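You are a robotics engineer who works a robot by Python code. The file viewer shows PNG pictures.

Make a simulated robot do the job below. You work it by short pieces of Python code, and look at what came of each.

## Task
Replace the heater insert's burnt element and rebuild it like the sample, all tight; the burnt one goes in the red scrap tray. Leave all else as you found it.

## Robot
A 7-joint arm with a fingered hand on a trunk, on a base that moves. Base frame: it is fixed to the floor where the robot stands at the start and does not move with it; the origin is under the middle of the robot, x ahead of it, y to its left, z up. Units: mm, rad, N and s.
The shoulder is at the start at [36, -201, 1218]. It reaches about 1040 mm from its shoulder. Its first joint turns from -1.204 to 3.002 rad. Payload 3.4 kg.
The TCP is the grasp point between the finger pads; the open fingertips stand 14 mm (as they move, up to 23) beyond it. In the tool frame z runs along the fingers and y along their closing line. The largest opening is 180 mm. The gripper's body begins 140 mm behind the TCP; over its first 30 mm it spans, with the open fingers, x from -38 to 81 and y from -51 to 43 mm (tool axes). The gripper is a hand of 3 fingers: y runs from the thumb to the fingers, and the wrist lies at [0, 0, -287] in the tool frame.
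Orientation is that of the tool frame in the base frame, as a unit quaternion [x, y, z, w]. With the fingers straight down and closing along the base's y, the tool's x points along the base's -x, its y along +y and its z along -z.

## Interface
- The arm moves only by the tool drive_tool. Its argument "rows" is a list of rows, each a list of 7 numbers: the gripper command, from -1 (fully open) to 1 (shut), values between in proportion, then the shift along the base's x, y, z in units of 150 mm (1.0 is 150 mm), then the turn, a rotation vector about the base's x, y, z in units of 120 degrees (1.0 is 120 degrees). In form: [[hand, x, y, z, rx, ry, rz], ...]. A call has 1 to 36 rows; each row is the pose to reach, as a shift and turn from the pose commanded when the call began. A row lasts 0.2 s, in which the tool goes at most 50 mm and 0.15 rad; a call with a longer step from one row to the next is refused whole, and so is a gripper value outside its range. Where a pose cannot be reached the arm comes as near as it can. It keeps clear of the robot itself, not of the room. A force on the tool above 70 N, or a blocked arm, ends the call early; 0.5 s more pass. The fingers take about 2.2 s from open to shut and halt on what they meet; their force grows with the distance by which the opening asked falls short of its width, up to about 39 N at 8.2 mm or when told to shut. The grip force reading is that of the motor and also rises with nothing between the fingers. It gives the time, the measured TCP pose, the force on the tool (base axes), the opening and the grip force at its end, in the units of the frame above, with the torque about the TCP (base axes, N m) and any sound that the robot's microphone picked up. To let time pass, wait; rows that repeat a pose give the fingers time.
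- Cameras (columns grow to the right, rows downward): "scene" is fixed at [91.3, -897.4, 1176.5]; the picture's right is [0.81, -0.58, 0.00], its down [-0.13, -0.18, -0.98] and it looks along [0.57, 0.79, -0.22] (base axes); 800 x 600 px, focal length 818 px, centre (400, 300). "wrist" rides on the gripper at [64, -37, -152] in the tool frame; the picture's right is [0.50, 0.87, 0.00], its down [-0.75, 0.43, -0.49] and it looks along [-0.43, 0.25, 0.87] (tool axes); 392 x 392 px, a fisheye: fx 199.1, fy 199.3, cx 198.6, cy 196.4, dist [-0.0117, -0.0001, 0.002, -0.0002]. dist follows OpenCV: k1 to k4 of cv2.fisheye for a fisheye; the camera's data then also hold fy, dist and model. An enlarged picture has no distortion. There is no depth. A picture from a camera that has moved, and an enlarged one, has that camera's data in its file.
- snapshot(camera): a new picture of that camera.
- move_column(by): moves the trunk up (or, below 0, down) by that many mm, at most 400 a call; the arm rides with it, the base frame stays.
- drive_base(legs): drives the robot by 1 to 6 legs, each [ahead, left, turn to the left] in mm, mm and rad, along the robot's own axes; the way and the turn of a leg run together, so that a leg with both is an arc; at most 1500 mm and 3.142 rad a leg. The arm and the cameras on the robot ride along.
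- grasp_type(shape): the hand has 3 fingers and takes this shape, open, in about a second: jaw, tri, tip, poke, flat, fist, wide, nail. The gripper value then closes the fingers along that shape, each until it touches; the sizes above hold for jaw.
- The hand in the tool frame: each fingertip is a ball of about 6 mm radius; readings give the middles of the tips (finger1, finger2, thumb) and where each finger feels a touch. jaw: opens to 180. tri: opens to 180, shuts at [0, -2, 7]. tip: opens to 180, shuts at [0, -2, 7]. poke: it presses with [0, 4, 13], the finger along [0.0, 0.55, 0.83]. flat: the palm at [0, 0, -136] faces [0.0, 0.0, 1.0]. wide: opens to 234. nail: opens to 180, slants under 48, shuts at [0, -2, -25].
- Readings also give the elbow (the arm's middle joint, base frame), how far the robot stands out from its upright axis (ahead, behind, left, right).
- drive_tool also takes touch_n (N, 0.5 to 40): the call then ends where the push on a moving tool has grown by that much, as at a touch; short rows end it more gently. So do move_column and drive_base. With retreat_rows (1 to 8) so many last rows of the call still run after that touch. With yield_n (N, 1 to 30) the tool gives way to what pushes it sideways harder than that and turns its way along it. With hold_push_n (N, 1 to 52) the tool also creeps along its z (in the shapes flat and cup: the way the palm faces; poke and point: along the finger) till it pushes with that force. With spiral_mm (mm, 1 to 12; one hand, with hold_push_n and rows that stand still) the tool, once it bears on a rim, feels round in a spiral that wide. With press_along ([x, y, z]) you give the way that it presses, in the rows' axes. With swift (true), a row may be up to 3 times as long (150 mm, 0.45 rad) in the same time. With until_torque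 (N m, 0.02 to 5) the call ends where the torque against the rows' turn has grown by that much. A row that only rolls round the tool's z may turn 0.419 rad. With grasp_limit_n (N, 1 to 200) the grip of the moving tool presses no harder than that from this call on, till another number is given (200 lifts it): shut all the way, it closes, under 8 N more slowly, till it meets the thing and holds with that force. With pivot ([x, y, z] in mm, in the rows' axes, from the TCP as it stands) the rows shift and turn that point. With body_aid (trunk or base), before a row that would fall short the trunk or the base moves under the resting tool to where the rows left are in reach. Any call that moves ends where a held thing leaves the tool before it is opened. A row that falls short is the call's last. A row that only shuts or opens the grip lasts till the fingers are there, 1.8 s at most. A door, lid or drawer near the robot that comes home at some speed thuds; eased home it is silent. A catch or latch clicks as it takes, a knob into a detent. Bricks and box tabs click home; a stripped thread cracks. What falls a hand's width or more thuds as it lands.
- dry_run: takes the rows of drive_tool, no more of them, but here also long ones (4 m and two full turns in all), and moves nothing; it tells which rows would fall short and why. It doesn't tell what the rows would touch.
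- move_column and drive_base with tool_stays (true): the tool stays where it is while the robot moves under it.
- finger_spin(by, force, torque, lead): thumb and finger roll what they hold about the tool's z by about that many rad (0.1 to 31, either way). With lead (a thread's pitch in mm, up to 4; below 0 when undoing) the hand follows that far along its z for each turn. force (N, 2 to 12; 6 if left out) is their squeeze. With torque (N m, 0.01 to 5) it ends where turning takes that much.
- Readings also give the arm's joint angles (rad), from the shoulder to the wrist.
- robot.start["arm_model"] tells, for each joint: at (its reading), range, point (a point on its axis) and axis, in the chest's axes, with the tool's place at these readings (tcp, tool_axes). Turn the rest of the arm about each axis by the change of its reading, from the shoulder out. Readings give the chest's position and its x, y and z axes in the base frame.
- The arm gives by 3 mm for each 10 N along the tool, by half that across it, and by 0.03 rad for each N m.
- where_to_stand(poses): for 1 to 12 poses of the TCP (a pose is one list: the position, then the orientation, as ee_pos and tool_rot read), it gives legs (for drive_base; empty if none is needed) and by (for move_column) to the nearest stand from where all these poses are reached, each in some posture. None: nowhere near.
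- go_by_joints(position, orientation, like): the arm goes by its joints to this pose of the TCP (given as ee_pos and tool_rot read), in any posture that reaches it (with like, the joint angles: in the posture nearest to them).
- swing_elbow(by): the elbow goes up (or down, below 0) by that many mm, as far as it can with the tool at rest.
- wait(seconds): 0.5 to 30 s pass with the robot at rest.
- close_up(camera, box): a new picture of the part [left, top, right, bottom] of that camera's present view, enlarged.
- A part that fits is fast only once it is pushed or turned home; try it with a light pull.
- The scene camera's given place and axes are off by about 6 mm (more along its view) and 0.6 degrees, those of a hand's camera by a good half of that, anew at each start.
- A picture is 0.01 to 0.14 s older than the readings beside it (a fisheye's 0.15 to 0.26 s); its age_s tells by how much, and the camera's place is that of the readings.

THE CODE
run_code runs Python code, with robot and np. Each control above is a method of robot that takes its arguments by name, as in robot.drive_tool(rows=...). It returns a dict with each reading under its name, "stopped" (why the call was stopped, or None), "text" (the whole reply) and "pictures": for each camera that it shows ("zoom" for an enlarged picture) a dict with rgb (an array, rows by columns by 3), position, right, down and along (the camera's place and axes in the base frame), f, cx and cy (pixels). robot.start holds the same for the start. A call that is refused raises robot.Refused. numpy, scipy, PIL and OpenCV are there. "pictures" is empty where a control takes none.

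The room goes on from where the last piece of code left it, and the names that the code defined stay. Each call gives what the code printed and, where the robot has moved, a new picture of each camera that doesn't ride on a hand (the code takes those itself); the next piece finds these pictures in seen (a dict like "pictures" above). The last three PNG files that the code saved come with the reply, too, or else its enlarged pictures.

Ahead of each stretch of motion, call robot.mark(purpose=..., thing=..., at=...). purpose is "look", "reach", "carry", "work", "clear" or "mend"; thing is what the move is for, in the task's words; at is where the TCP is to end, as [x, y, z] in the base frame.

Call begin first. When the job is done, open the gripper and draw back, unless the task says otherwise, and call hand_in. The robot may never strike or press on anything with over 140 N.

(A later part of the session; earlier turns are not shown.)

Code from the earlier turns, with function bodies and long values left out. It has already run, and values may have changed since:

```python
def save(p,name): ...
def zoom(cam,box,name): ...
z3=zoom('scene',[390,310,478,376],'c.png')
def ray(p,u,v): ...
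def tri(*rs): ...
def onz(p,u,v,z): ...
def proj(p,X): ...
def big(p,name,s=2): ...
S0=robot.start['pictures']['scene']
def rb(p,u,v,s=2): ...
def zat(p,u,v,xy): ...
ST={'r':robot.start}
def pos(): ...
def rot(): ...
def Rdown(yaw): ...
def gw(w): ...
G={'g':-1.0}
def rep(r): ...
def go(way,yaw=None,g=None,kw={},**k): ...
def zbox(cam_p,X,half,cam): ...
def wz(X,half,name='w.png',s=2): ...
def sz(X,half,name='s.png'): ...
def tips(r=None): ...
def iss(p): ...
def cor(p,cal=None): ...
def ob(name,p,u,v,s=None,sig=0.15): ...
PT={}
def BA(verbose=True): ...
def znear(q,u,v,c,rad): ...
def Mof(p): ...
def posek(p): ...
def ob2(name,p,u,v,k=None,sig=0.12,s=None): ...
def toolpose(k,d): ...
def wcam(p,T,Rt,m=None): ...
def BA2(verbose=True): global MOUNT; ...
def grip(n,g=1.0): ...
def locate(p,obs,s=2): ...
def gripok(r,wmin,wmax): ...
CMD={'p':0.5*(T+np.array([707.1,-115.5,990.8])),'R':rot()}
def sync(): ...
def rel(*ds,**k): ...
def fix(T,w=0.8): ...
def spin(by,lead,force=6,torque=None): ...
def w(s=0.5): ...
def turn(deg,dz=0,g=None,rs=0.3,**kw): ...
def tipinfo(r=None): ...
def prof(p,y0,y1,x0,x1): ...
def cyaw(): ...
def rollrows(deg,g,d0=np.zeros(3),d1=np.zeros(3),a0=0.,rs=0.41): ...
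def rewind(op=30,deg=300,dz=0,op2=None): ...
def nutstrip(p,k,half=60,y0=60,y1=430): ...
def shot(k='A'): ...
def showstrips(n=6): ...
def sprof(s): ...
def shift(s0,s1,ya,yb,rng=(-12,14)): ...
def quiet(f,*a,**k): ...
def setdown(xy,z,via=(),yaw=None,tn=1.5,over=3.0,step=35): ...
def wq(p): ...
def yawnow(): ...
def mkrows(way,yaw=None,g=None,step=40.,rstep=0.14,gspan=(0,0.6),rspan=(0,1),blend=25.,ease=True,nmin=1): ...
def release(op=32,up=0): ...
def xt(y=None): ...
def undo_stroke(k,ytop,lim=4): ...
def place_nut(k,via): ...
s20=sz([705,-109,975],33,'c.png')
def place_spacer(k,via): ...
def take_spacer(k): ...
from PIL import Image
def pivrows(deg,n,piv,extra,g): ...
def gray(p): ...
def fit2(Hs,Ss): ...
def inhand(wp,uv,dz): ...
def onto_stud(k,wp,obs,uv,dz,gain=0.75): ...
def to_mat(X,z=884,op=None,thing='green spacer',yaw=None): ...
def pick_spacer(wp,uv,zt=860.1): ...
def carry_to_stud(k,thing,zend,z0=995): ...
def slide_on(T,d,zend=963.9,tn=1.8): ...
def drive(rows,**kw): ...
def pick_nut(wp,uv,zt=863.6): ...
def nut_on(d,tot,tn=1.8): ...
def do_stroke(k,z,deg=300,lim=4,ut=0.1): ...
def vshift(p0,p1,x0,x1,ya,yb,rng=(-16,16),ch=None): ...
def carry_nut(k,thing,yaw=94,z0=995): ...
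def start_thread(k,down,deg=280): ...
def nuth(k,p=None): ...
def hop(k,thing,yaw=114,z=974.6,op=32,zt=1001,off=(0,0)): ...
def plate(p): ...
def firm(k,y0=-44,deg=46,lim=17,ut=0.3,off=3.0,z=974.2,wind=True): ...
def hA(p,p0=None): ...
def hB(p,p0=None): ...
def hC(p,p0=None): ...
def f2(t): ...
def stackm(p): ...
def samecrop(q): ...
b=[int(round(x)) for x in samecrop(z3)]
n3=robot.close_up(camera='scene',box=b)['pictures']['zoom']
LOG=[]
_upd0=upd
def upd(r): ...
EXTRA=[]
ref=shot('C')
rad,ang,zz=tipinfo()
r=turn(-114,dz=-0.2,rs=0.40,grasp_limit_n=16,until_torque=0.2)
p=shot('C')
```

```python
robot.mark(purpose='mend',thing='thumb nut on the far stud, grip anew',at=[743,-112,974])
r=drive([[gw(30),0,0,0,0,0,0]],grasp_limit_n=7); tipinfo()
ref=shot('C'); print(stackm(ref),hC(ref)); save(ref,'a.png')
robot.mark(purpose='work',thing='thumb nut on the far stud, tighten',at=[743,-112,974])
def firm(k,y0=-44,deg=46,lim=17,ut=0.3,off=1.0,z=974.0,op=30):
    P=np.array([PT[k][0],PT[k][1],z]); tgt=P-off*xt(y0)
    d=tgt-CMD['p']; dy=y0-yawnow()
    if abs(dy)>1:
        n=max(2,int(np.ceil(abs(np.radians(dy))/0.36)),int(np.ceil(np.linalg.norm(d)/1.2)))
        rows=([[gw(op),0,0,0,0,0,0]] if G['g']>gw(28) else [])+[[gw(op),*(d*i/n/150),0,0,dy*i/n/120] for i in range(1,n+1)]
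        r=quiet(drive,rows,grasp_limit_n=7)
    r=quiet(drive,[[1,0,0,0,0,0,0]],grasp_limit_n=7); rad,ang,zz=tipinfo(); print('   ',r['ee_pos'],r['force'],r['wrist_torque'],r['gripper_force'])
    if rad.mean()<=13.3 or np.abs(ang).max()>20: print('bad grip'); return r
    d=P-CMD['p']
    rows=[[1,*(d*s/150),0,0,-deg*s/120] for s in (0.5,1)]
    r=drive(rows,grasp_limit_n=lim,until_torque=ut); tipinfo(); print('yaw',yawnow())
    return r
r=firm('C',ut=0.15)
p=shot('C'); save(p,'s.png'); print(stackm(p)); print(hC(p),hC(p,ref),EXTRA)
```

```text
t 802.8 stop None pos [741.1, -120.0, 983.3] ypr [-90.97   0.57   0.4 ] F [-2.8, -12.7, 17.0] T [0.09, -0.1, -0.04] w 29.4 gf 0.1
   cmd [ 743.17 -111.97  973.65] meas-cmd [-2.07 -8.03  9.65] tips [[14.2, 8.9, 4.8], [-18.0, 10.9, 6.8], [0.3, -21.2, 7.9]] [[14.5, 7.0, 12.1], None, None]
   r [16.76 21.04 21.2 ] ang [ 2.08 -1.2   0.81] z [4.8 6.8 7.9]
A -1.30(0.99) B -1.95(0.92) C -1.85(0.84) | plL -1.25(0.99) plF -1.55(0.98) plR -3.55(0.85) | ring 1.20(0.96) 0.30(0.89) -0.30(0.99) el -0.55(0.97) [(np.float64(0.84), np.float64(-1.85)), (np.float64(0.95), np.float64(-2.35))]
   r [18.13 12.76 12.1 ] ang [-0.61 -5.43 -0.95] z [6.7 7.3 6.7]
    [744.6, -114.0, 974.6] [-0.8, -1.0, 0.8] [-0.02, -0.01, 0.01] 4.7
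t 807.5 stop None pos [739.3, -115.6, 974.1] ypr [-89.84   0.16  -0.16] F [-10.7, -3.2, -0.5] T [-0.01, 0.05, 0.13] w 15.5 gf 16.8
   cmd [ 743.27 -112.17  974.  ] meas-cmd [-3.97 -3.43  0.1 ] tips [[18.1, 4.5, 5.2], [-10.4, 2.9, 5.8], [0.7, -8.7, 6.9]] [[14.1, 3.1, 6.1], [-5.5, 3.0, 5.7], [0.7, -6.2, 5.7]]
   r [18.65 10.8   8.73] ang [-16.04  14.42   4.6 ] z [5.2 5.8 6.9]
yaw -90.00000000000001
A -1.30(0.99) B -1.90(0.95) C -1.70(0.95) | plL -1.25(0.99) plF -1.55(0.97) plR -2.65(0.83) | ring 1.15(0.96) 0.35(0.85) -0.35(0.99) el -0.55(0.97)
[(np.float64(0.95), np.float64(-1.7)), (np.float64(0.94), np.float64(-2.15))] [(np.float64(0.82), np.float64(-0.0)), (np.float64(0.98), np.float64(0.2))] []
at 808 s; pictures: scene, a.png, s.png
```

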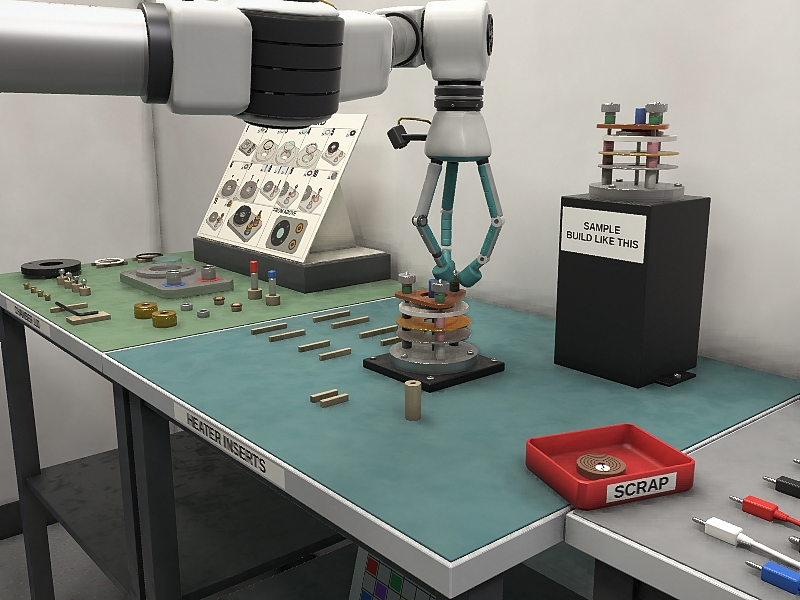

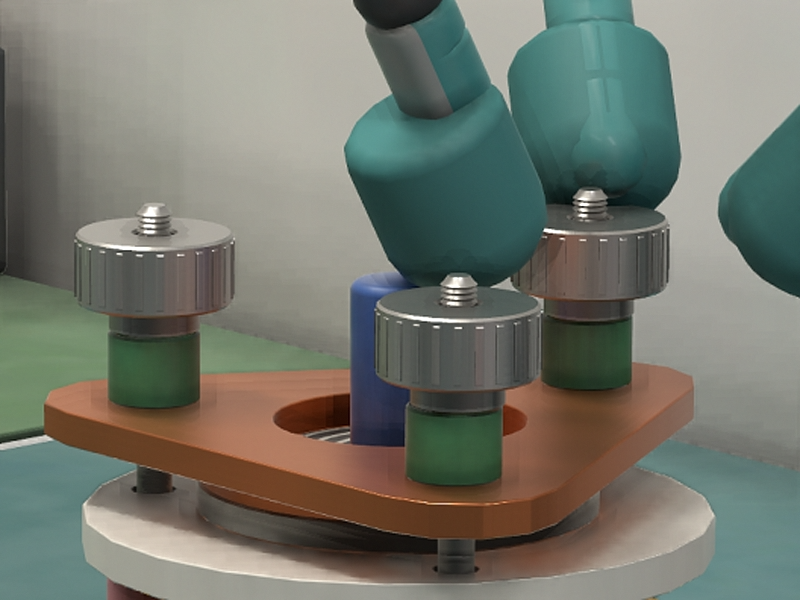

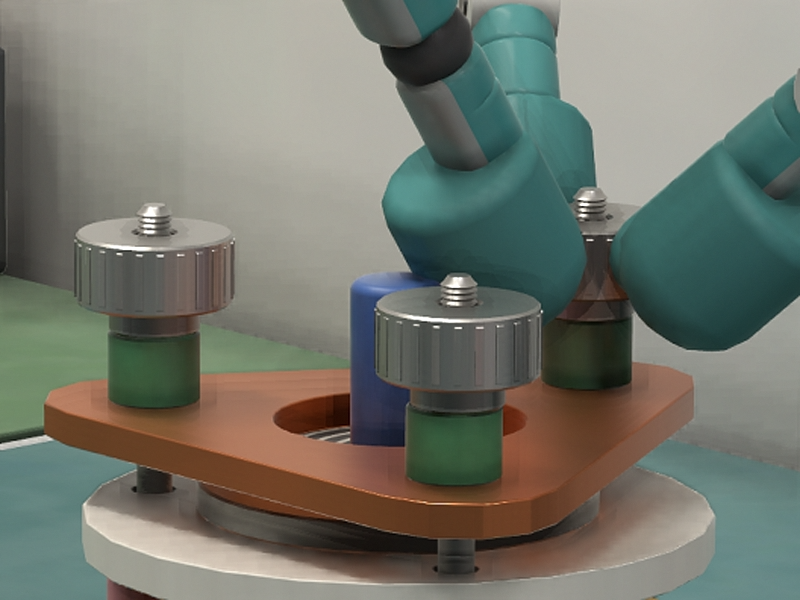

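```python
Image.fromarray(np.vstack([q['rgb'][215:262,505:675] for q in (ref,p)])).resize((1360,752),Image.LANCZOS).save('a.png')
w130=wz(PT['C'],30,'w.png')
for t in LOG[-4:]: print(t[:330]); print('--')
```

```text
t: 802.8
ee_pos: [741.1, -120.0, 983.3]
tool_rot: [0.713, 0.701, 0.006, -0.001]
force: [-2.8, -12.7, 17.0]
mean force: [-3.36, -6.52, 9.8]
wrist_torque: [0.09, -0.1, -0.04]
width: 29.4
gripper_force: 0.1
shape: tip
fingertips: [[14.2, 8.9, 4.8], [-18.0, 10.9, 6.8], [0.3, -21.2, 7.9]]
touch: [[14.5, 7.0, 12.1], -, -]
joint angles
--
t: 805.0
ee_pos: [743.6, -116.5, 975.8]
tool_rot: [0.376, 0.927, 0.001, -0.005]
force: [-0.1, 0.7, -0.3]
wrist_torque: [0.0, -0.02, 0.01]
width: 29.3
gripper_force: 0.1
shape: tip
fingertips: [[17.4, 11.5, 7.3], [-18.0, 10.9, 6.8], [0.3, -21.2, 7.9]]
joint angles: [1.583, 0.276, -1.388, 1.018, 1.456, -1.703, -0.07]
elbow: [409.3
--
t: 806.2
ee_pos: [744.6, -114.0, 974.6]
tool_rot: [0.376, 0.927, 0.001, -0.005]
force: [-0.8, -1.0, 0.8]
mean force: [-0.59, -0.57, 0.08]
wrist_torque: [-0.02, -0.01, 0.01]
width: 15.6
gripper_force: 4.7
shape: tip
fingertips: [[15.8, 8.9, 6.7], [-10.4, 7.4, 7.3], [-0.2, -12.1, 6.7]]
touch: [[12.3, 8.6, 7.3], [-8.1, 5.3, 6.5], [
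--
t: 807.5
ee_pos: [739.3, -115.6, 974.1]
tool_rot: [0.706, 0.708, 0.0, -0.002]
force: [-10.7, -3.2, -0.5]
wrist_torque: [-0.01, 0.05, 0.13]
width: 15.5
gripper_force: 16.8
shape: tip
fingertips: [[18.1, 4.5, 5.2], [-10.4, 2.9, 5.8], [0.7, -8.7, 6.9]]
touch: [[14.1, 3.1, 6.1], [-5.5, 3.0, 5.7], [0.7, -6.2, 5.7]]
joint angles: [1.5
--
at 808 s; pictures: a.png, w.png
```

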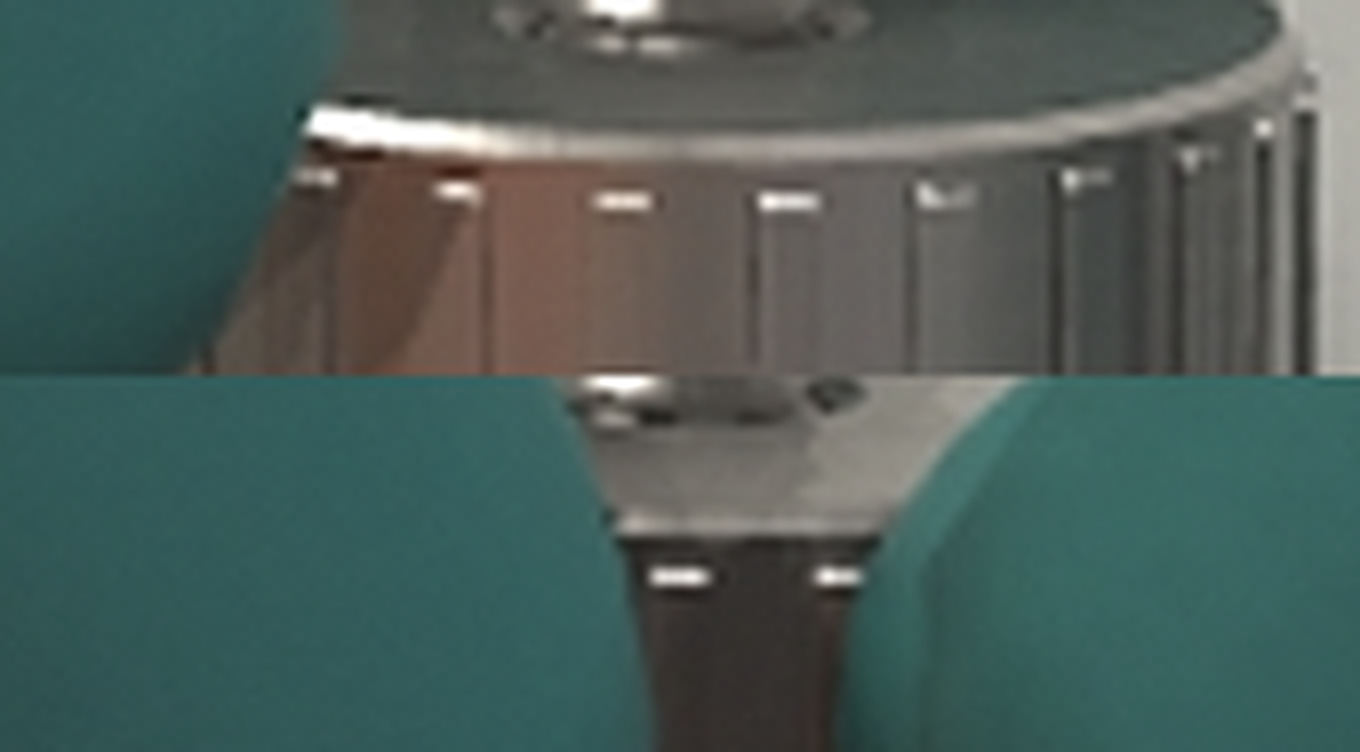

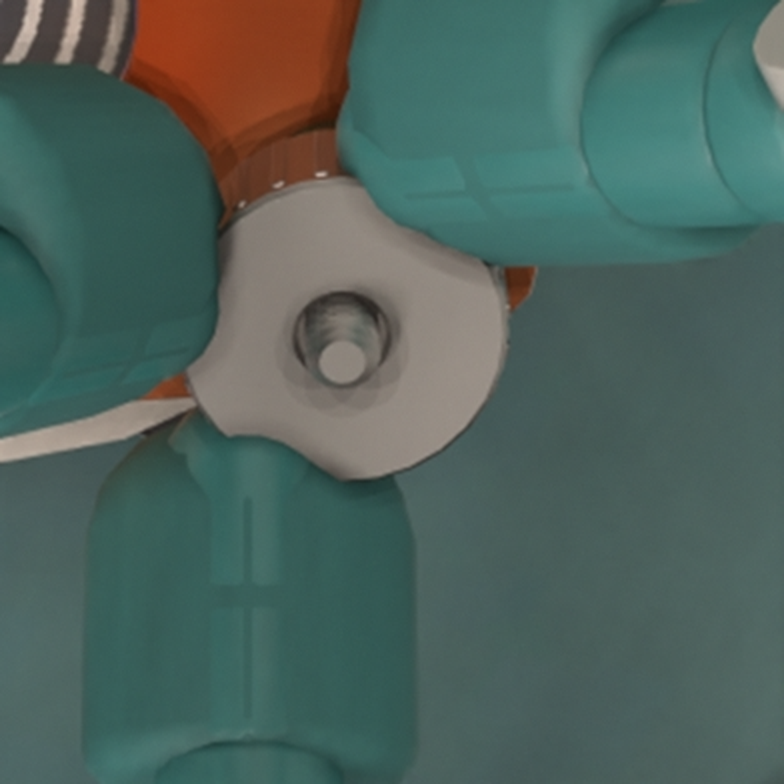

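```python
def yt(y=None):
    y=np.radians((yawnow() if y is None else y)+90); return np.array([np.cos(y),np.sin(y),0])
def ncent(r=None):
    r=r or ST['r']; f=np.array(r['fingertips'])[:,:2]
    A_=np.c_[2*f,np.ones(3)]; s=np.linalg.solve(A_,(f**2).sum(1)); return s[:2],np.sqrt(s[2]+s[0]**2+s[1]**2)
def firm2(k,y0=-44,deg=46,lim=17,ut=0.28,c0=(0.8,-0.8),z=974.0,op=30,pre=None):
    P=np.array([PT[k][0],PT[k][1],z]); tgt=P-c0[0]*xt(y0)-c0[1]*yt(y0)
    d=tgt-CMD['p']; dy=y0-yawnow()
    if abs(dy)>1:
        n=max(2,int(np.ceil(abs(np.radians(dy))/0.36)),int(np.ceil(np.linalg.norm(d)/1.2)))
        if G['g']>gw(28):
            r=quiet(drive,[[gw(op),0,0,0,0,0,0]],grasp_limit_n=7)
            if np.linalg.norm(r['force'])>5: print('force on opening',r['force']); return r
        r=quiet(drive,[[gw(op),*(d*i/n/150),0,0,dy*i/n/120] for i in range(1,n+1)],grasp_limit_n=7)
    global REF; REF=shot(k)
    r=quiet(drive,[[1,0,0,0,0,0,0]],grasp_limit_n=7); rad,ang,zz=tipinfo(); c,rr=ncent(); print('   ',r['ee_pos'],r['force'],r['wrist_torque'],r['gripper_force'],'c',c,rr)
    if rad.mean()<=13.3 or np.abs(ang).max()>20: print('bad grip'); return r
    # stud position as the commands see it
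    N=CMD['p']+0.7*(c[0]*xt()+c[1]*yt())+0.3*(P-CMD['p']); N[2]=z
    y1=y0-deg; d=(N+0.5*xt(y1)+1.2*yt(y1))-CMD['p']; print('    d',d)
    if np.linalg.norm(d)>2.8: d*=2.8/np.linalg.norm(d)
    rows=[[1,*(d*s/150),0,0,-deg*s/120] for s in (0.5,1)]
    r=drive(rows,grasp_limit_n=lim,until_torque=ut); tipinfo(); c,rr=ncent()
    rn=-(c[0]*xt()+c[1]*yt())/1000; F=np.array(r['force'])
    print('yaw',yawnow(),'c',c,'torque about nut %.3f'%(r['wrist_torque'][2]+rn[0]*F[1]-rn[1]*F[0]))
    return r
ref=p
r=firm2('C')
p=shot('C'); save(p,'s.png'); print(stackm(p)); print(hC(p),hC(p,ref),EXTRA)
Image.fromarray(np.vstack([q['rgb'][215:262,505:675] for q in (ref,REF,p)])).resize((1020,846),Image.LANCZOS).save('a.png')
```

```text
r [16.67 12.67 14.8 ] ang [3.5  1.21 0.  ] z [7.3 7.4 6.8]
    [743.6, -113.5, 975.3] [-0.1, -1.4, 0.1] [-0.02, 0.01, 0.02] 6.8 c [ 2.37 -0.15] 14.844400845620601
    d [-0.4   1.57  0.  ]
t 814.8 stop None pos [742.6, -114.3, 974.7] ypr [-89.76   0.08  -0.24] F [-1.2, -6.1, 0.8] T [-0.01, 0.01, 0.13] w 19.0 gf 17.1
   cmd [ 744.   -110.58  974.  ] meas-cmd [-1.4  -3.72  0.7 ] tips [[13.2, 7.1, 6.2], [-9.8, 9.2, 7.0], [-0.2, -14.1, 6.2]] [[10.3, 5.0, 5.8], [-7.0, 5.7, 6.1], [0.7, -11.1, 5.6]]
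   r [14.99 13.44 14.1 ] ang [ -1.73 -13.19  -0.81] z [6.2 7.  6.2]
yaw -89.99999999999999 c [0.96 0.  ] torque about nut 0.129
A -1.30(0.99) B -1.90(0.94) C -2.65(0.89) | plL -0.85(0.99) plF -1.50(0.99) plR -0.35(0.81) | ring 1.25(0.97) 0.35(0.85) -0.25(0.98) el -0.50(0.98)
[(np.float64(0.89), np.float64(-2.65)), (np.float64(0.97), np.float64(-2.55))] [(np.float64(0.73), np.float64(-0.65)), (np.float64(0.98), np.float64(-0.4))] []
at 815 s; pictures: scene, s.png, a.png
```

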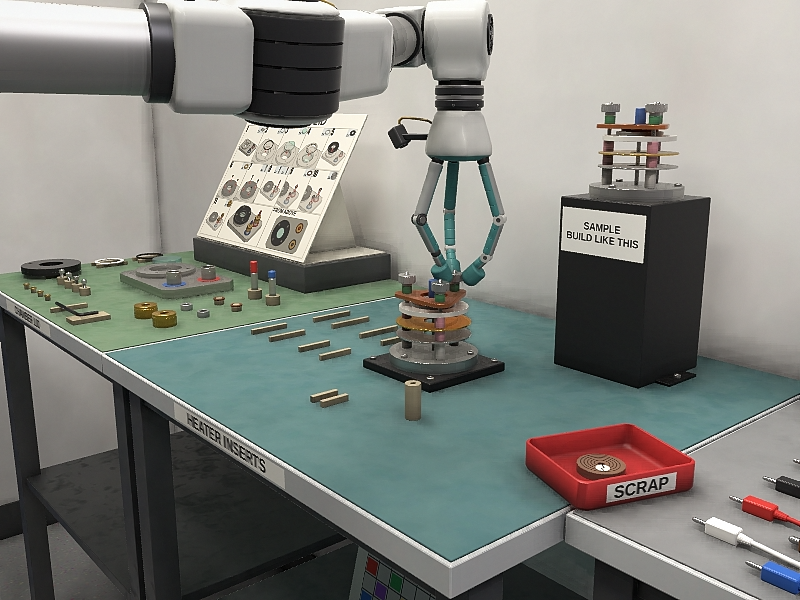

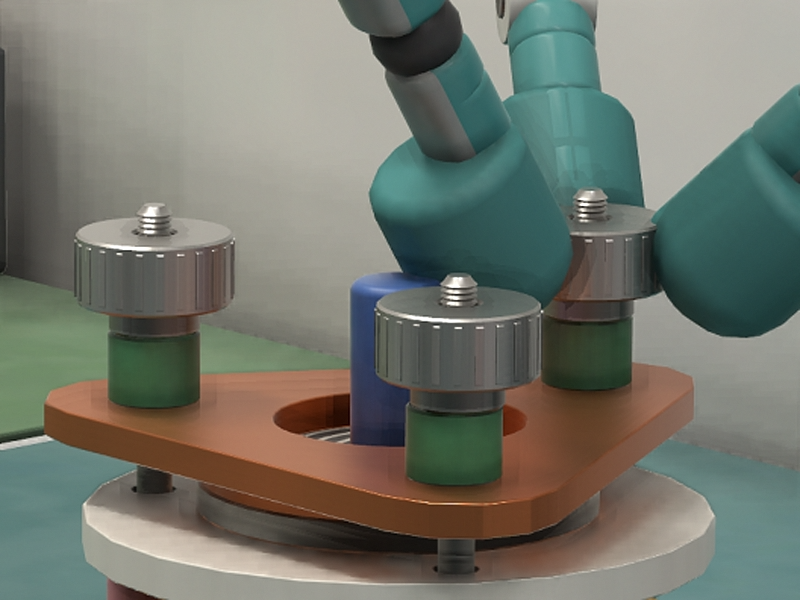

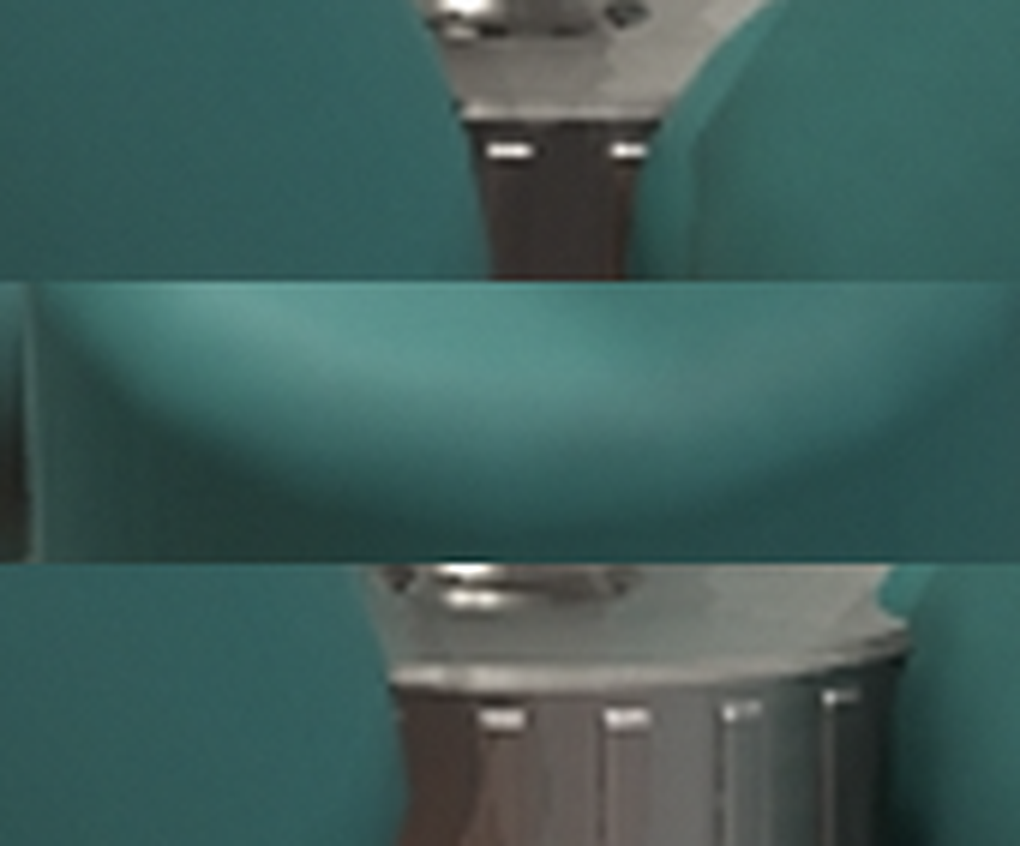

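```python
ref=p
r=firm2('C',c0=(0,-0.8))
p=shot('C'); save(p,'s.png'); print(stackm(p)); print(hC(p),hC(p,ref),EXTRA)
Image.fromarray(np.vstack([q['rgb'][215:262,505:675] for q in (ref,p)])).resize((1020,564),Image.LANCZOS).save('a.png')
```

```text
r [13.58 14.76 15.3 ] ang [0.53 4.3  0.  ] z [7.4 7.4 7.2]
    [743.2, -111.9, 975.5] [0.0, -0.5, 0.0] [-0.01, -0.02, -0.01] 6.7 c [-0.65 -0.77] 14.541085426696506
    d [ 0.99 -0.38  0.  ]
t 820.9 stop None pos [743.3, -115.2, 973.2] ypr [-90.     0.32  -0.16] F [-3.6, -4.4, -0.7] T [-0.01, 0.02, 0.13] w 17.9 gf 17.0
   cmd [ 744.81 -111.98  974.  ] meas-cmd [-1.51 -3.22 -0.8 ] tips [[15.5, 3.9, 6.7], [-9.1, 7.3, 6.4], [0.7, -14.4, 6.6]] [[12.2, 2.8, 6.6], [-6.3, 5.0, 6.0], [1.4, -10.4, 5.9]]
   r [15.98 11.67 14.42] ang [-15.88  -8.74   2.78] z [6.7 6.4 6.6]
yaw -90.00000000000001 c [ 2.34 -0.59] torque about nut 0.119
A -1.30(0.99) B -1.90(0.94) C -3.05(0.95) | plL -0.80(0.99) plF -1.45(0.99) plR -3.60(0.81) | ring 1.30(0.97) 0.40(0.83) -0.20(0.99) el -0.45(0.98)
[(np.float64(0.95), np.float64(-3.05)), (np.float64(0.97), np.float64(-3.1))] [(np.float64(0.97), np.float64(-0.4)), (np.float64(0.95), np.float64(-0.5))] []
at 821 s; pictures: scene, s.png, a.png
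```

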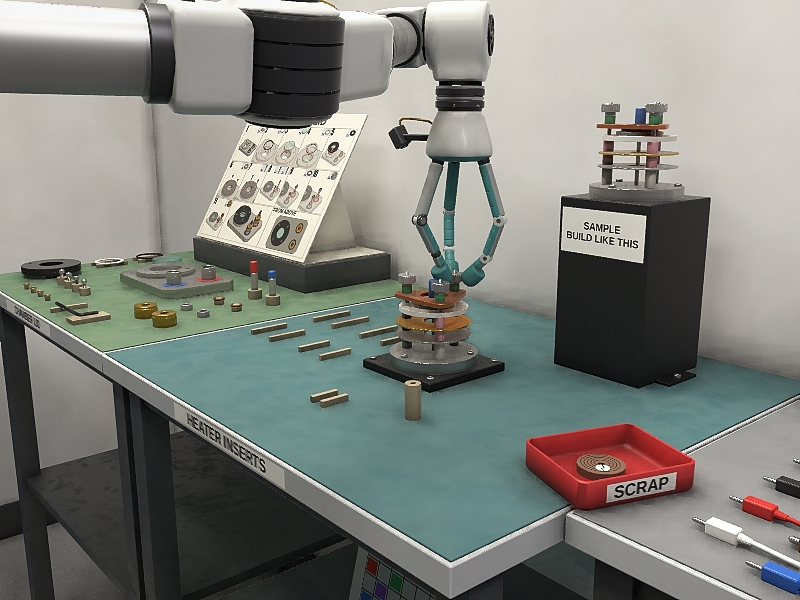

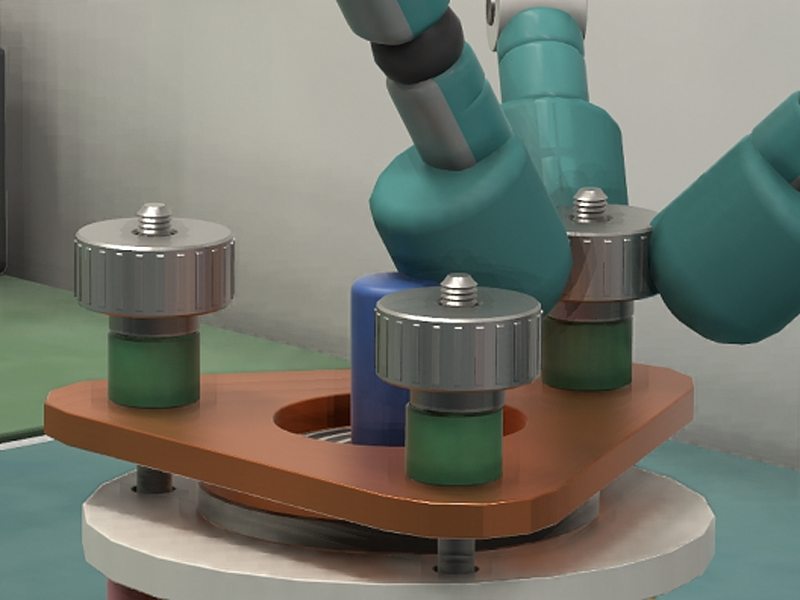

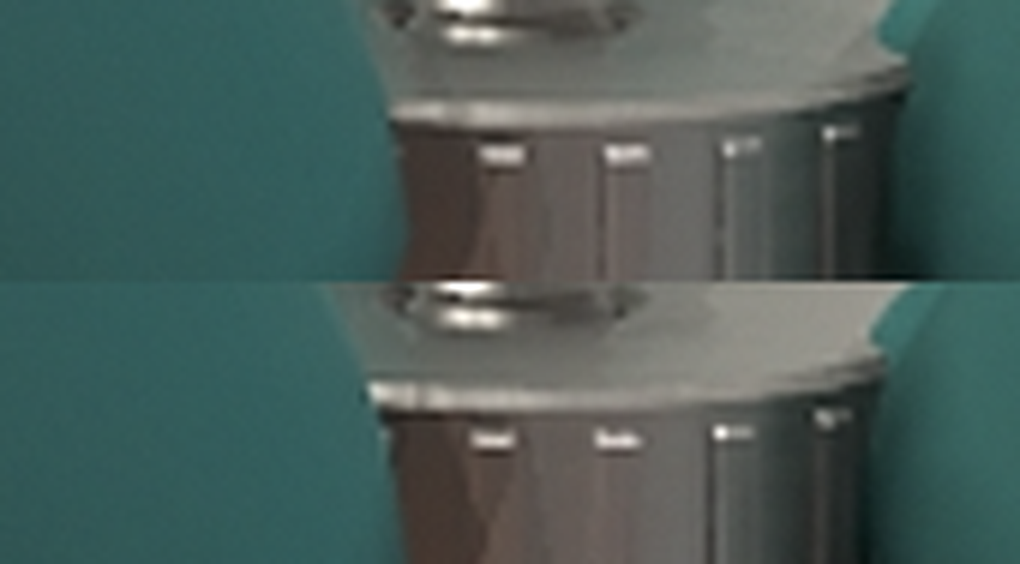

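```python
print('C in old loosening pictures',[ (k,hC(globals()[k])) for k in ('s25','s24') if abs(globals()[k]['f']-7437)<3])
ref=p
r=firm2('C',c0=(0,-0.8),lim=23,ut=0.27)
p=shot('C'); save(p,'s.png'); print(stackm(p)); print(hC(p),hC(p,ref),EXTRA)
Image.fromarray(np.vstack([q['rgb'][215:262,505:675] for q in (ref,p)])).resize((1020,564),Image.LANCZOS).save('a.png')
```

```text
C in old loosening pictures []
   r [14.99 13.84 16.  ] ang [-1.73 -7.37  0.36] z [7.3 7.3 7.2]
    [743.8, -113.0, 975.2] [-0.6, -1.7, 0.9] [0.0, 0.01, 0.0] 6.7 c [ 0.63 -1.03] 14.974342650767037
    d [0.21 0.11 0.  ]
t 826.5 stop None pos [743.1, -113.8, 974.1] ypr [-90.24   0.08  -0.08] F [-4.1, -3.0, -1.3] T [-0.05, 0.07, 0.13] w 17.8 gf 22.9
   cmd [ 744.04 -111.49  974.  ] meas-cmd [-0.94 -2.31  0.1 ] tips [[12.7, -4.5, 4.9], [-4.9, 12.1, 5.3], [0.5, -13.2, 6.5]] [[10.4, -3.9, 4.3], [-3.1, 9.1, 5.7], [0.6, -10.4, 6.4]]
   r [13.47 13.05 13.21] ang [-49.51 -37.95   2.17] z [4.9 5.3 6.5]
yaw -89.99999999999999 c [ 0.3  -0.02] torque about nut 0.129
A -1.30(0.99) B -1.90(0.93) C -3.15(0.94) | plL -0.65(0.99) plF -1.45(0.99) plR -4.50(0.83) | ring 1.35(0.97) 0.30(0.87) -0.10(0.99) el -0.40(0.98)
[(np.float64(0.94), np.float64(-3.15)), (np.float64(0.97), np.float64(-3.15))] [(np.float64(0.97), np.float64(-0.1)), (np.float64(0.99), np.float64(-0.1))] []
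at 826 s; pictures: scene, s.png, a.png
```

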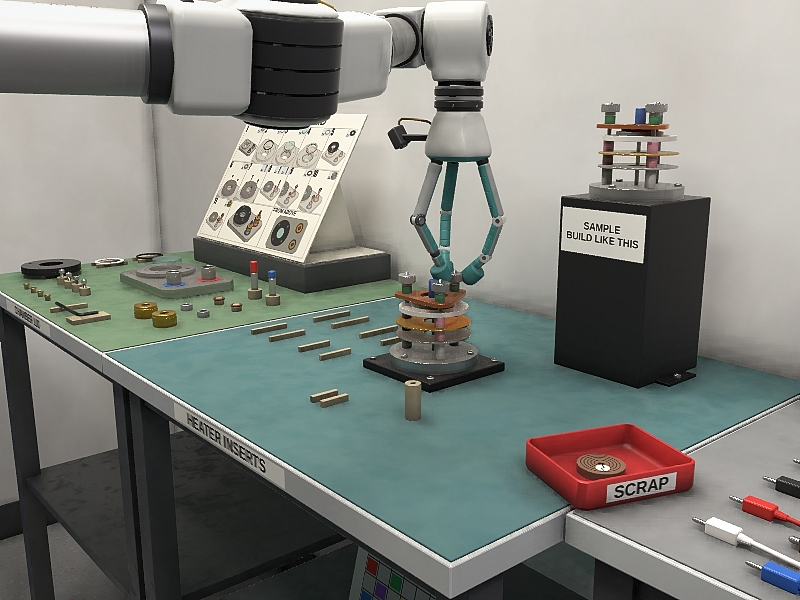

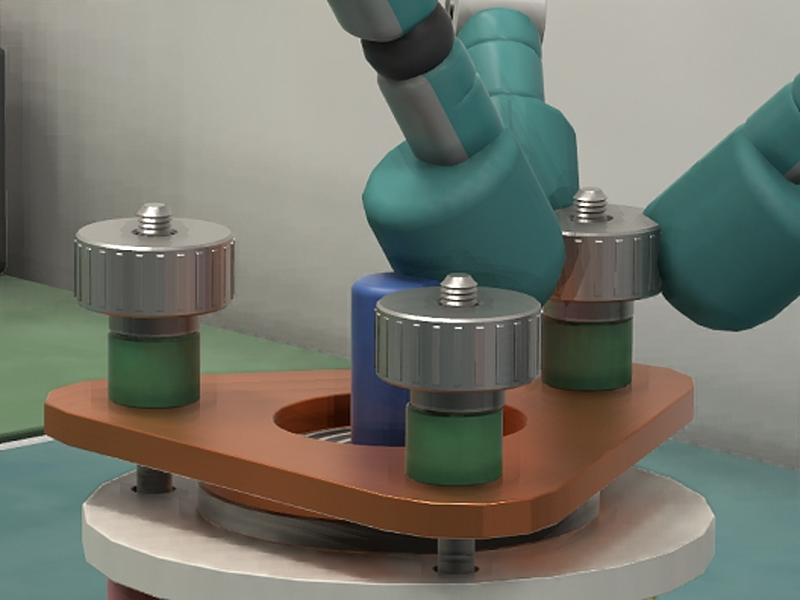

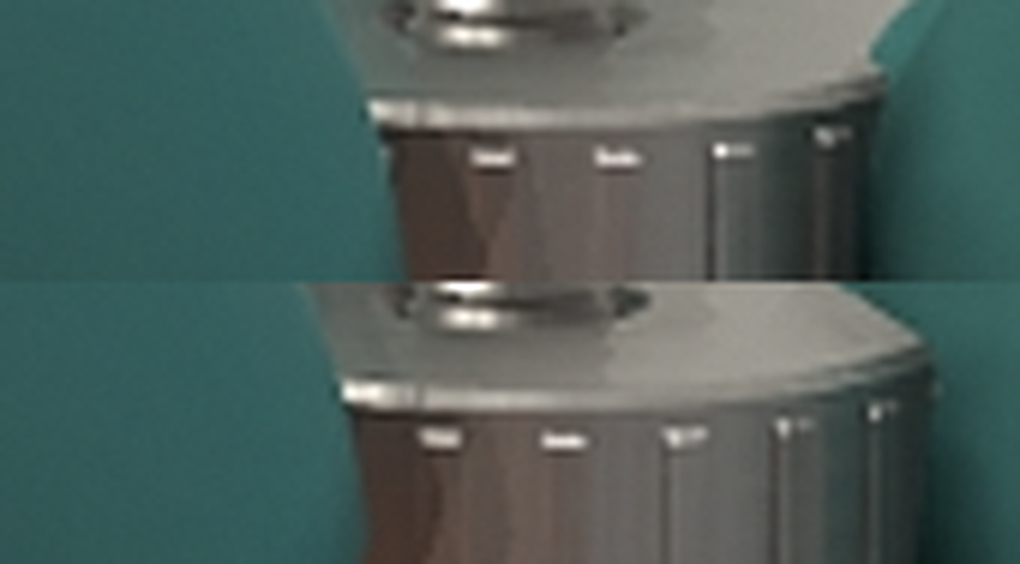

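```python
def firm3(k,y0=-44,deg=46,lim=18,ut=0.3,c0=(2.2,-0.8),z=974.0,op=30,push=3.2):
    P=np.array([PT[k][0],PT[k][1],z]); tgt=P-c0[0]*xt(y0)-c0[1]*yt(y0)
    d=tgt-CMD['p']; dy=y0-yawnow()
    if abs(dy)>1:
        n=max(2,int(np.ceil(abs(np.radians(dy))/0.36)),int(np.ceil(np.linalg.norm(d)/1.2)))
        if G['g']>gw(28):
            r=quiet(drive,[[gw(op),0,0,0,0,0,0]],grasp_limit_n=7)
            if np.linalg.norm(r['force'])>5: print('force on opening',r['force'],r['fingertips']); return r
        r=quiet(drive,[[gw(op),*(d*i/n/150),0,0,dy*i/n/120] for i in range(1,n+1)],grasp_limit_n=7)
    r=quiet(drive,[[1,0,0,0,0,0,0]],grasp_limit_n=7); rad,ang,zz=tipinfo(); c,rr=ncent(); print('   ',r['ee_pos'],r['force'],r['wrist_torque'],r['gripper_force'],'c',c,rr)
    if rad.mean()<=13.3 or np.abs(ang).max()>20: print('bad grip'); return r
    ym=y0-deg*0.6
    d=push*xt(ym)+np.clip(c[1]+1.2,0,2)*yt(ym); print('    d',d)
    rows=[[1,*(d*s/150),0,0,-deg*s/120] for s in (0.5,1)]
    r=drive(rows,grasp_limit_n=lim,until_torque=ut); tipinfo(); c,rr=ncent()
    rn=-(c[0]*xt()+c[1]*yt())/1000; F=np.array(r['force'])
    print('yaw',yawnow(),'c',c,'torque about nut %.3f'%(r['wrist_torque'][2]+rn[0]*F[1]-rn[1]*F[0]))
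    return r
ref=p
r=firm3('C')
p=shot('C'); save(p,'s.png'); print(stackm(p)); print(hC(p),hC(p,ref),EXTRA)
Image.fromarray(np.vstack([q['rgb'][215:262,505:675] for q in (ref,p)])).resize((1020,564),Image.LANCZOS).save('a.png')
```

```text
r [16.4  12.68 14.81] ang [ 2.04  0.2  -1.55] z [6.9 7.6 7.1]
    [745.3, -113.2, 974.2] [0.3, -1.7, -0.2] [-0.05, 0.04, -0.02] 4.9 c [ 2.2  -0.28] 14.749687974073822
    d [-0.14  3.33  0.  ]
t 832.6 stop None pos [744.9, -111.1, 973.5] ypr [-89.76   0.16  -0.16] F [-5.9, -3.8, 0.4] T [-0.08, 0.03, 0.08] w 16.1 gf 18.3
   cmd [ 745.27 -109.8   974.  ] meas-cmd [-0.37 -1.3  -0.5 ] tips [[12.1, 1.9, 6.1], [-9.5, 7.6, 6.7], [-0.4, -14.8, 7.1]] [[10.3, 3.2, 5.9], [-7.1, 5.5, 7.7], [-0.5, -12.4, 6.5]]
   r [12.25 12.17 14.81] ang [-21.08  -8.66  -1.55] z [6.1 6.7 7.1]
yaw -90.00000000000001 c [-0.42 -1.76] torque about nut 0.076
A -1.30(0.99) B -1.85(0.94) C -3.45(0.90) | plL -0.65(0.99) plF -1.40(0.99) plR -5.55(0.81) | ring 1.35(0.97) 0.35(0.82) 0.10(0.99) el -0.40(0.98)
[(np.float64(0.9), np.float64(-3.45)), (np.float64(0.97), np.float64(-3.4))] [(np.float64(0.92), np.float64(-0.25)), (np.float64(1.0), np.float64(-0.25))] []
at 833 s; pictures: scene, s.png, a.png
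```

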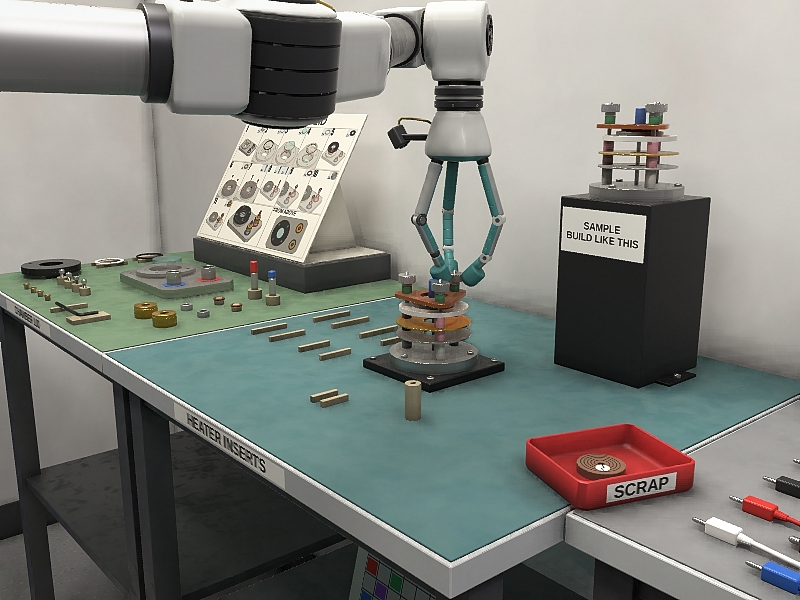

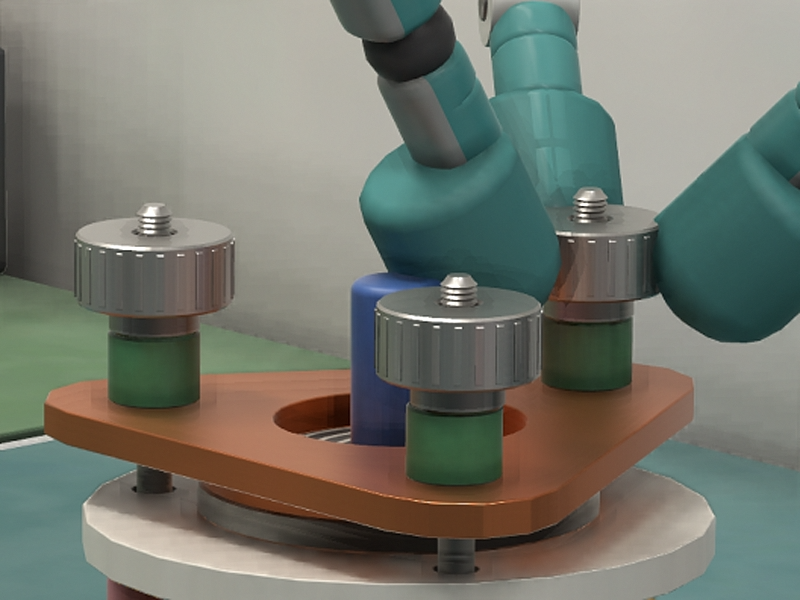

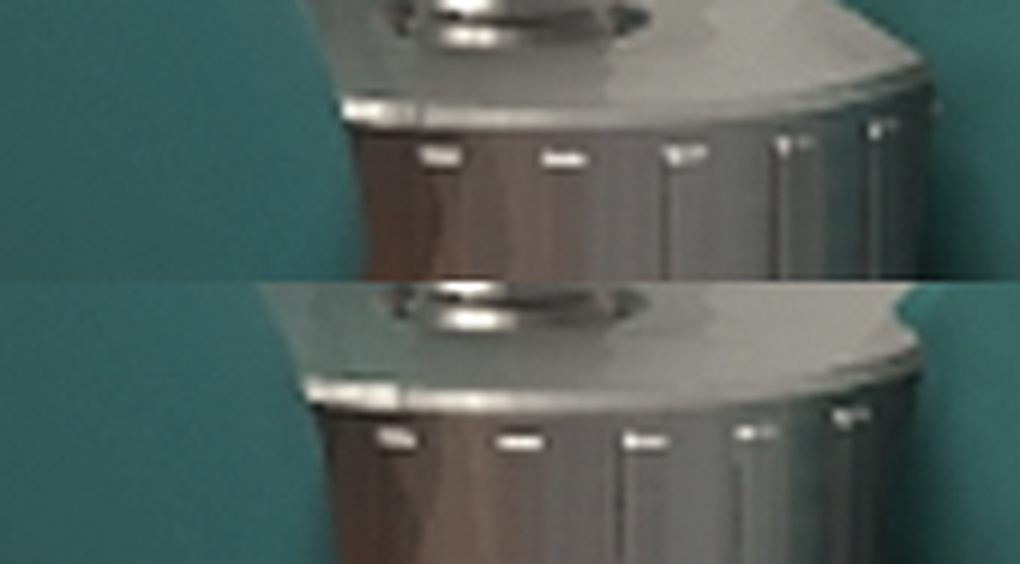

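```python
def ticks(p,k):
    # knurl phase in degrees (grows when the nut turns clockwise seen from above), modulo 15
    u0,v0,Rp={'A':(154.5,252,79),'B':(458.5,325,82.5),'C':(590,239,78.5)}[k]
    g=p['rgb'].astype(float).mean(2)
    best=[]
    xs=np.arange(int(u0-30),int(u0+45))
    band=g[v0-5:v0+7][:,xs]; hp=band-np.median(band,axis=1,keepdims=True)
    row=np.argmax((hp.max(1))*(np.arange(12)>2)); s=hp[max(0,row-1):row+2].max(0); s=np.clip(s-0.4*s.max(),0,None)
    a=np.degrees(np.arcsin((xs-u0)/Rp)); z=(s*np.exp(-2j*np.pi*a/15)).sum()
    return round(float(np.degrees(np.angle(z))/24%15),1)
print(ticks(ref,'C'),ticks(p,'C'))
ref=p
r=firm3('C',lim=22,ut=0.2,c0=(2.5,-0.8),push=3.6)
p=shot('C'); save(p,'s.png'); print(stackm(p)); print(hC(p),hC(p,ref),ticks(p,'C'),EXTRA)
Image.fromarray(np.vstack([q['rgb'][215:262,505:675] for q in (ref,p)])).resize((1020,564),Image.LANCZOS).save('a.png')
```

```text
8.8 14.2
   r [15.17 13.15 13.9 ] ang [ 3.17 -3.21 -0.41] z [6.3 6.9 7.6]
    [744.6, -112.3, 974.6] [0.2, -1.3, -0.2] [-0.02, 0.0, 0.01] 7.0 c [1.2  0.14] 14.099019904453694
    d [0.13 3.84 0.  ]
EXTRA {'stopped in row 2': 'the torque grew by the amount asked; the commanded pose is now the measured one'}
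t 839.1 stop stopped in row 2: the torque grew by the amount asked; the commanded pose is now the measured one pos [744.2, -118.1, 972.8] ypr [-88.38   0.    -0.32] F [-0.4, -6.0, -0.5] T [0.0, 0.04, 0.27] w 16.6 gf 22.1
   cmd [ 744.2 -118.1  972.8] meas-cmd [0. 0. 0.] tips [[19.0, 0.2, 6.7], [3.3, 12.4, 3.9], [-0.7, -13.0, 6.4]] [[15.9, 0.3, 6.9], [3.1, 9.2, 4.7], [1.9, -10.7, 6.3]]
   r [19.   12.83 13.02] ang [-29.4  -74.9   -3.08] z [6.7 3.9 6.4]
yaw -88.37930690858597 c [ 5.51 -0.96] torque about nut 0.261
A -1.30(0.99) B -1.85(0.97) C -3.40(0.80) | plL -0.70(0.99) plF -1.40(0.98) plR -0.35(0.78) | ring 1.35(0.97) -0.40(0.81) 0.10(0.99) el -0.40(0.97)
[(np.float64(0.8), np.float64(-3.4)), (np.float64(0.84), np.float64(-3.5))] [(np.float64(0.58), np.float64(0.05)), (np.float64(0.91), np.float64(-0.05))] 15.0 [{'stopped in row 2': 'the torque grew by the amount asked; the commanded pose is now the measured one'}]
at 839 s; pictures: scene, s.png, a.png
```

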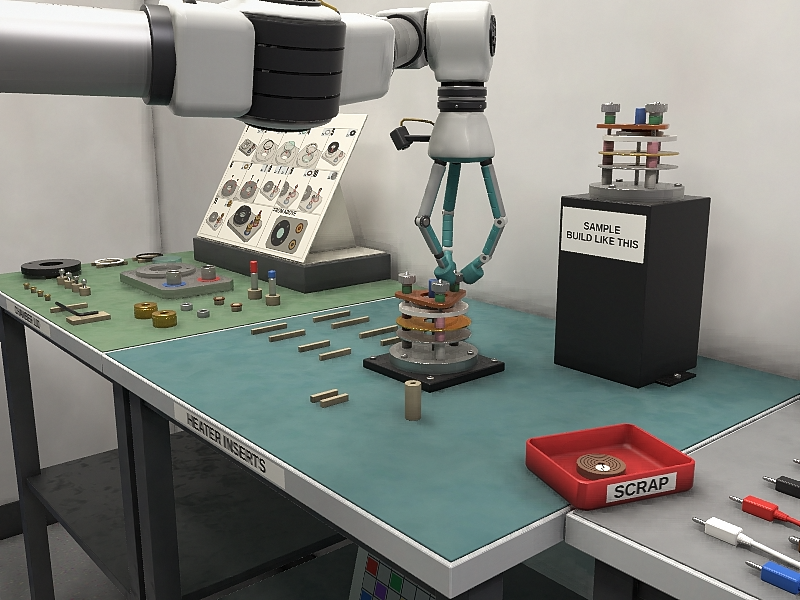

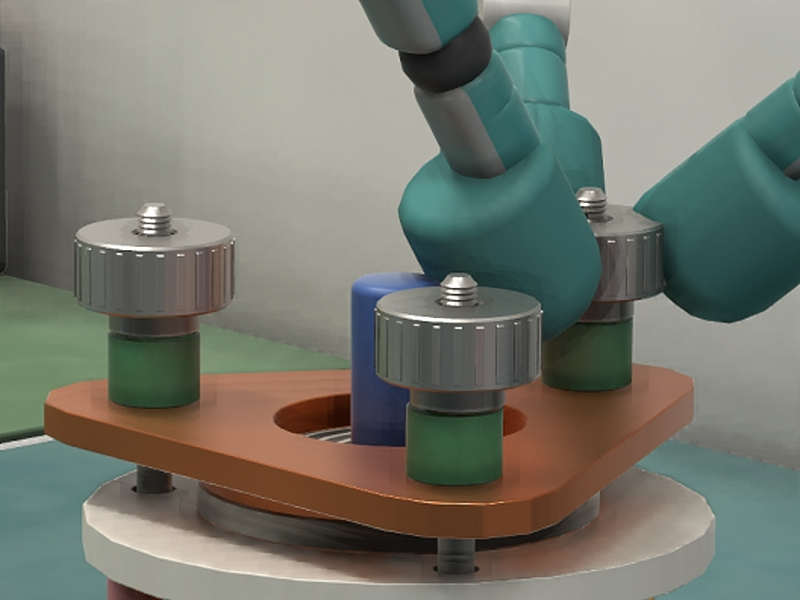

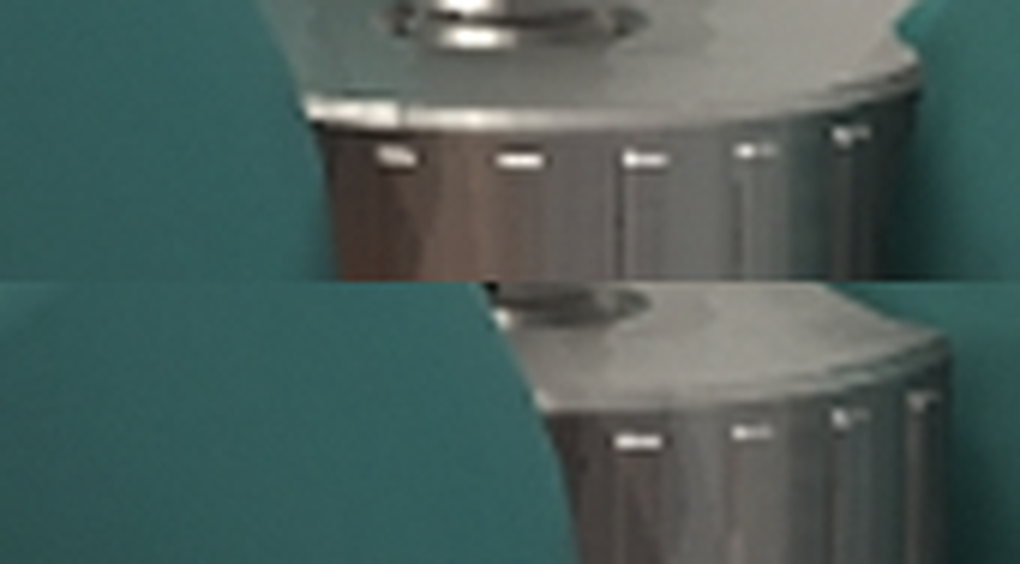

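```python
robot.mark(purpose='clear',thing='thumb nut on the far stud',at=[743,-112,1000])
d=np.array([743.3,-113.2,974.3])-CMD['p']
r=drive([[gw(24),*(d*0.5/150),0,0,0],[gw(31),*(d/150),0,0,0]],grasp_limit_n=7); tipinfo()
if np.linalg.norm(r['force'])<4:
    o=-1.0*xt(-21)+0.8*yt(-21)
    r=hop('A','thumb nut on the near left stud',yaw=-21,z=974.0,op=31,off=o[:2])
p=shot('A'); save(p,'s.png'); print(stackm(p),hC(p),ticks(p,'C'))
```

```text
t 841.2 stop None pos [743.3, -113.0, 973.0] ypr [-88.22   0.16  -0.16] F [-0.8, 0.3, 0.2] T [0.0, 0.02, -0.01] w 31.9 gf 0.1
   cmd [ 743.3 -113.2  974.3] meas-cmd [ 0.   0.2 -1.3] tips [[19.0, 11.0, 7.2], [-19.5, 11.4, 6.8], [-0.4, -21.8, 7.0]] None
   r [21.95 22.59 21.8 ] ang [ 0.07 -0.31 -1.05] z [7.2 6.8 7. ]
t 844.8 stop None pos [688.7, -84.2, 975.9] ypr [-21.43   0.23  -0.04] F [-0.2, 0.1, -0.6] T [0.0, -0.01, 0.02] w 31.9 gf 0.1
   cmd [688.29 -84.85 974.  ] meas-cmd [0.41 0.65 1.9 ] tips [[19.0, 11.0, 7.2], [-19.5, 11.4, 6.8], [-0.4, -21.8, 7.0]] None
A -0.65(0.89) B -1.85(0.92) C -3.15(0.93) | plL -0.70(0.98) plF -1.45(0.99) plR -6.45(0.80) | ring -0.30(0.93) -0.50(0.95) -0.45(0.94) el -0.45(0.94) [(np.float64(0.93), np.float64(-3.15)), (np.float64(0.97), np.float64(-3.25))] 13.5
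at 845 s; pictures: scene, s.png
```

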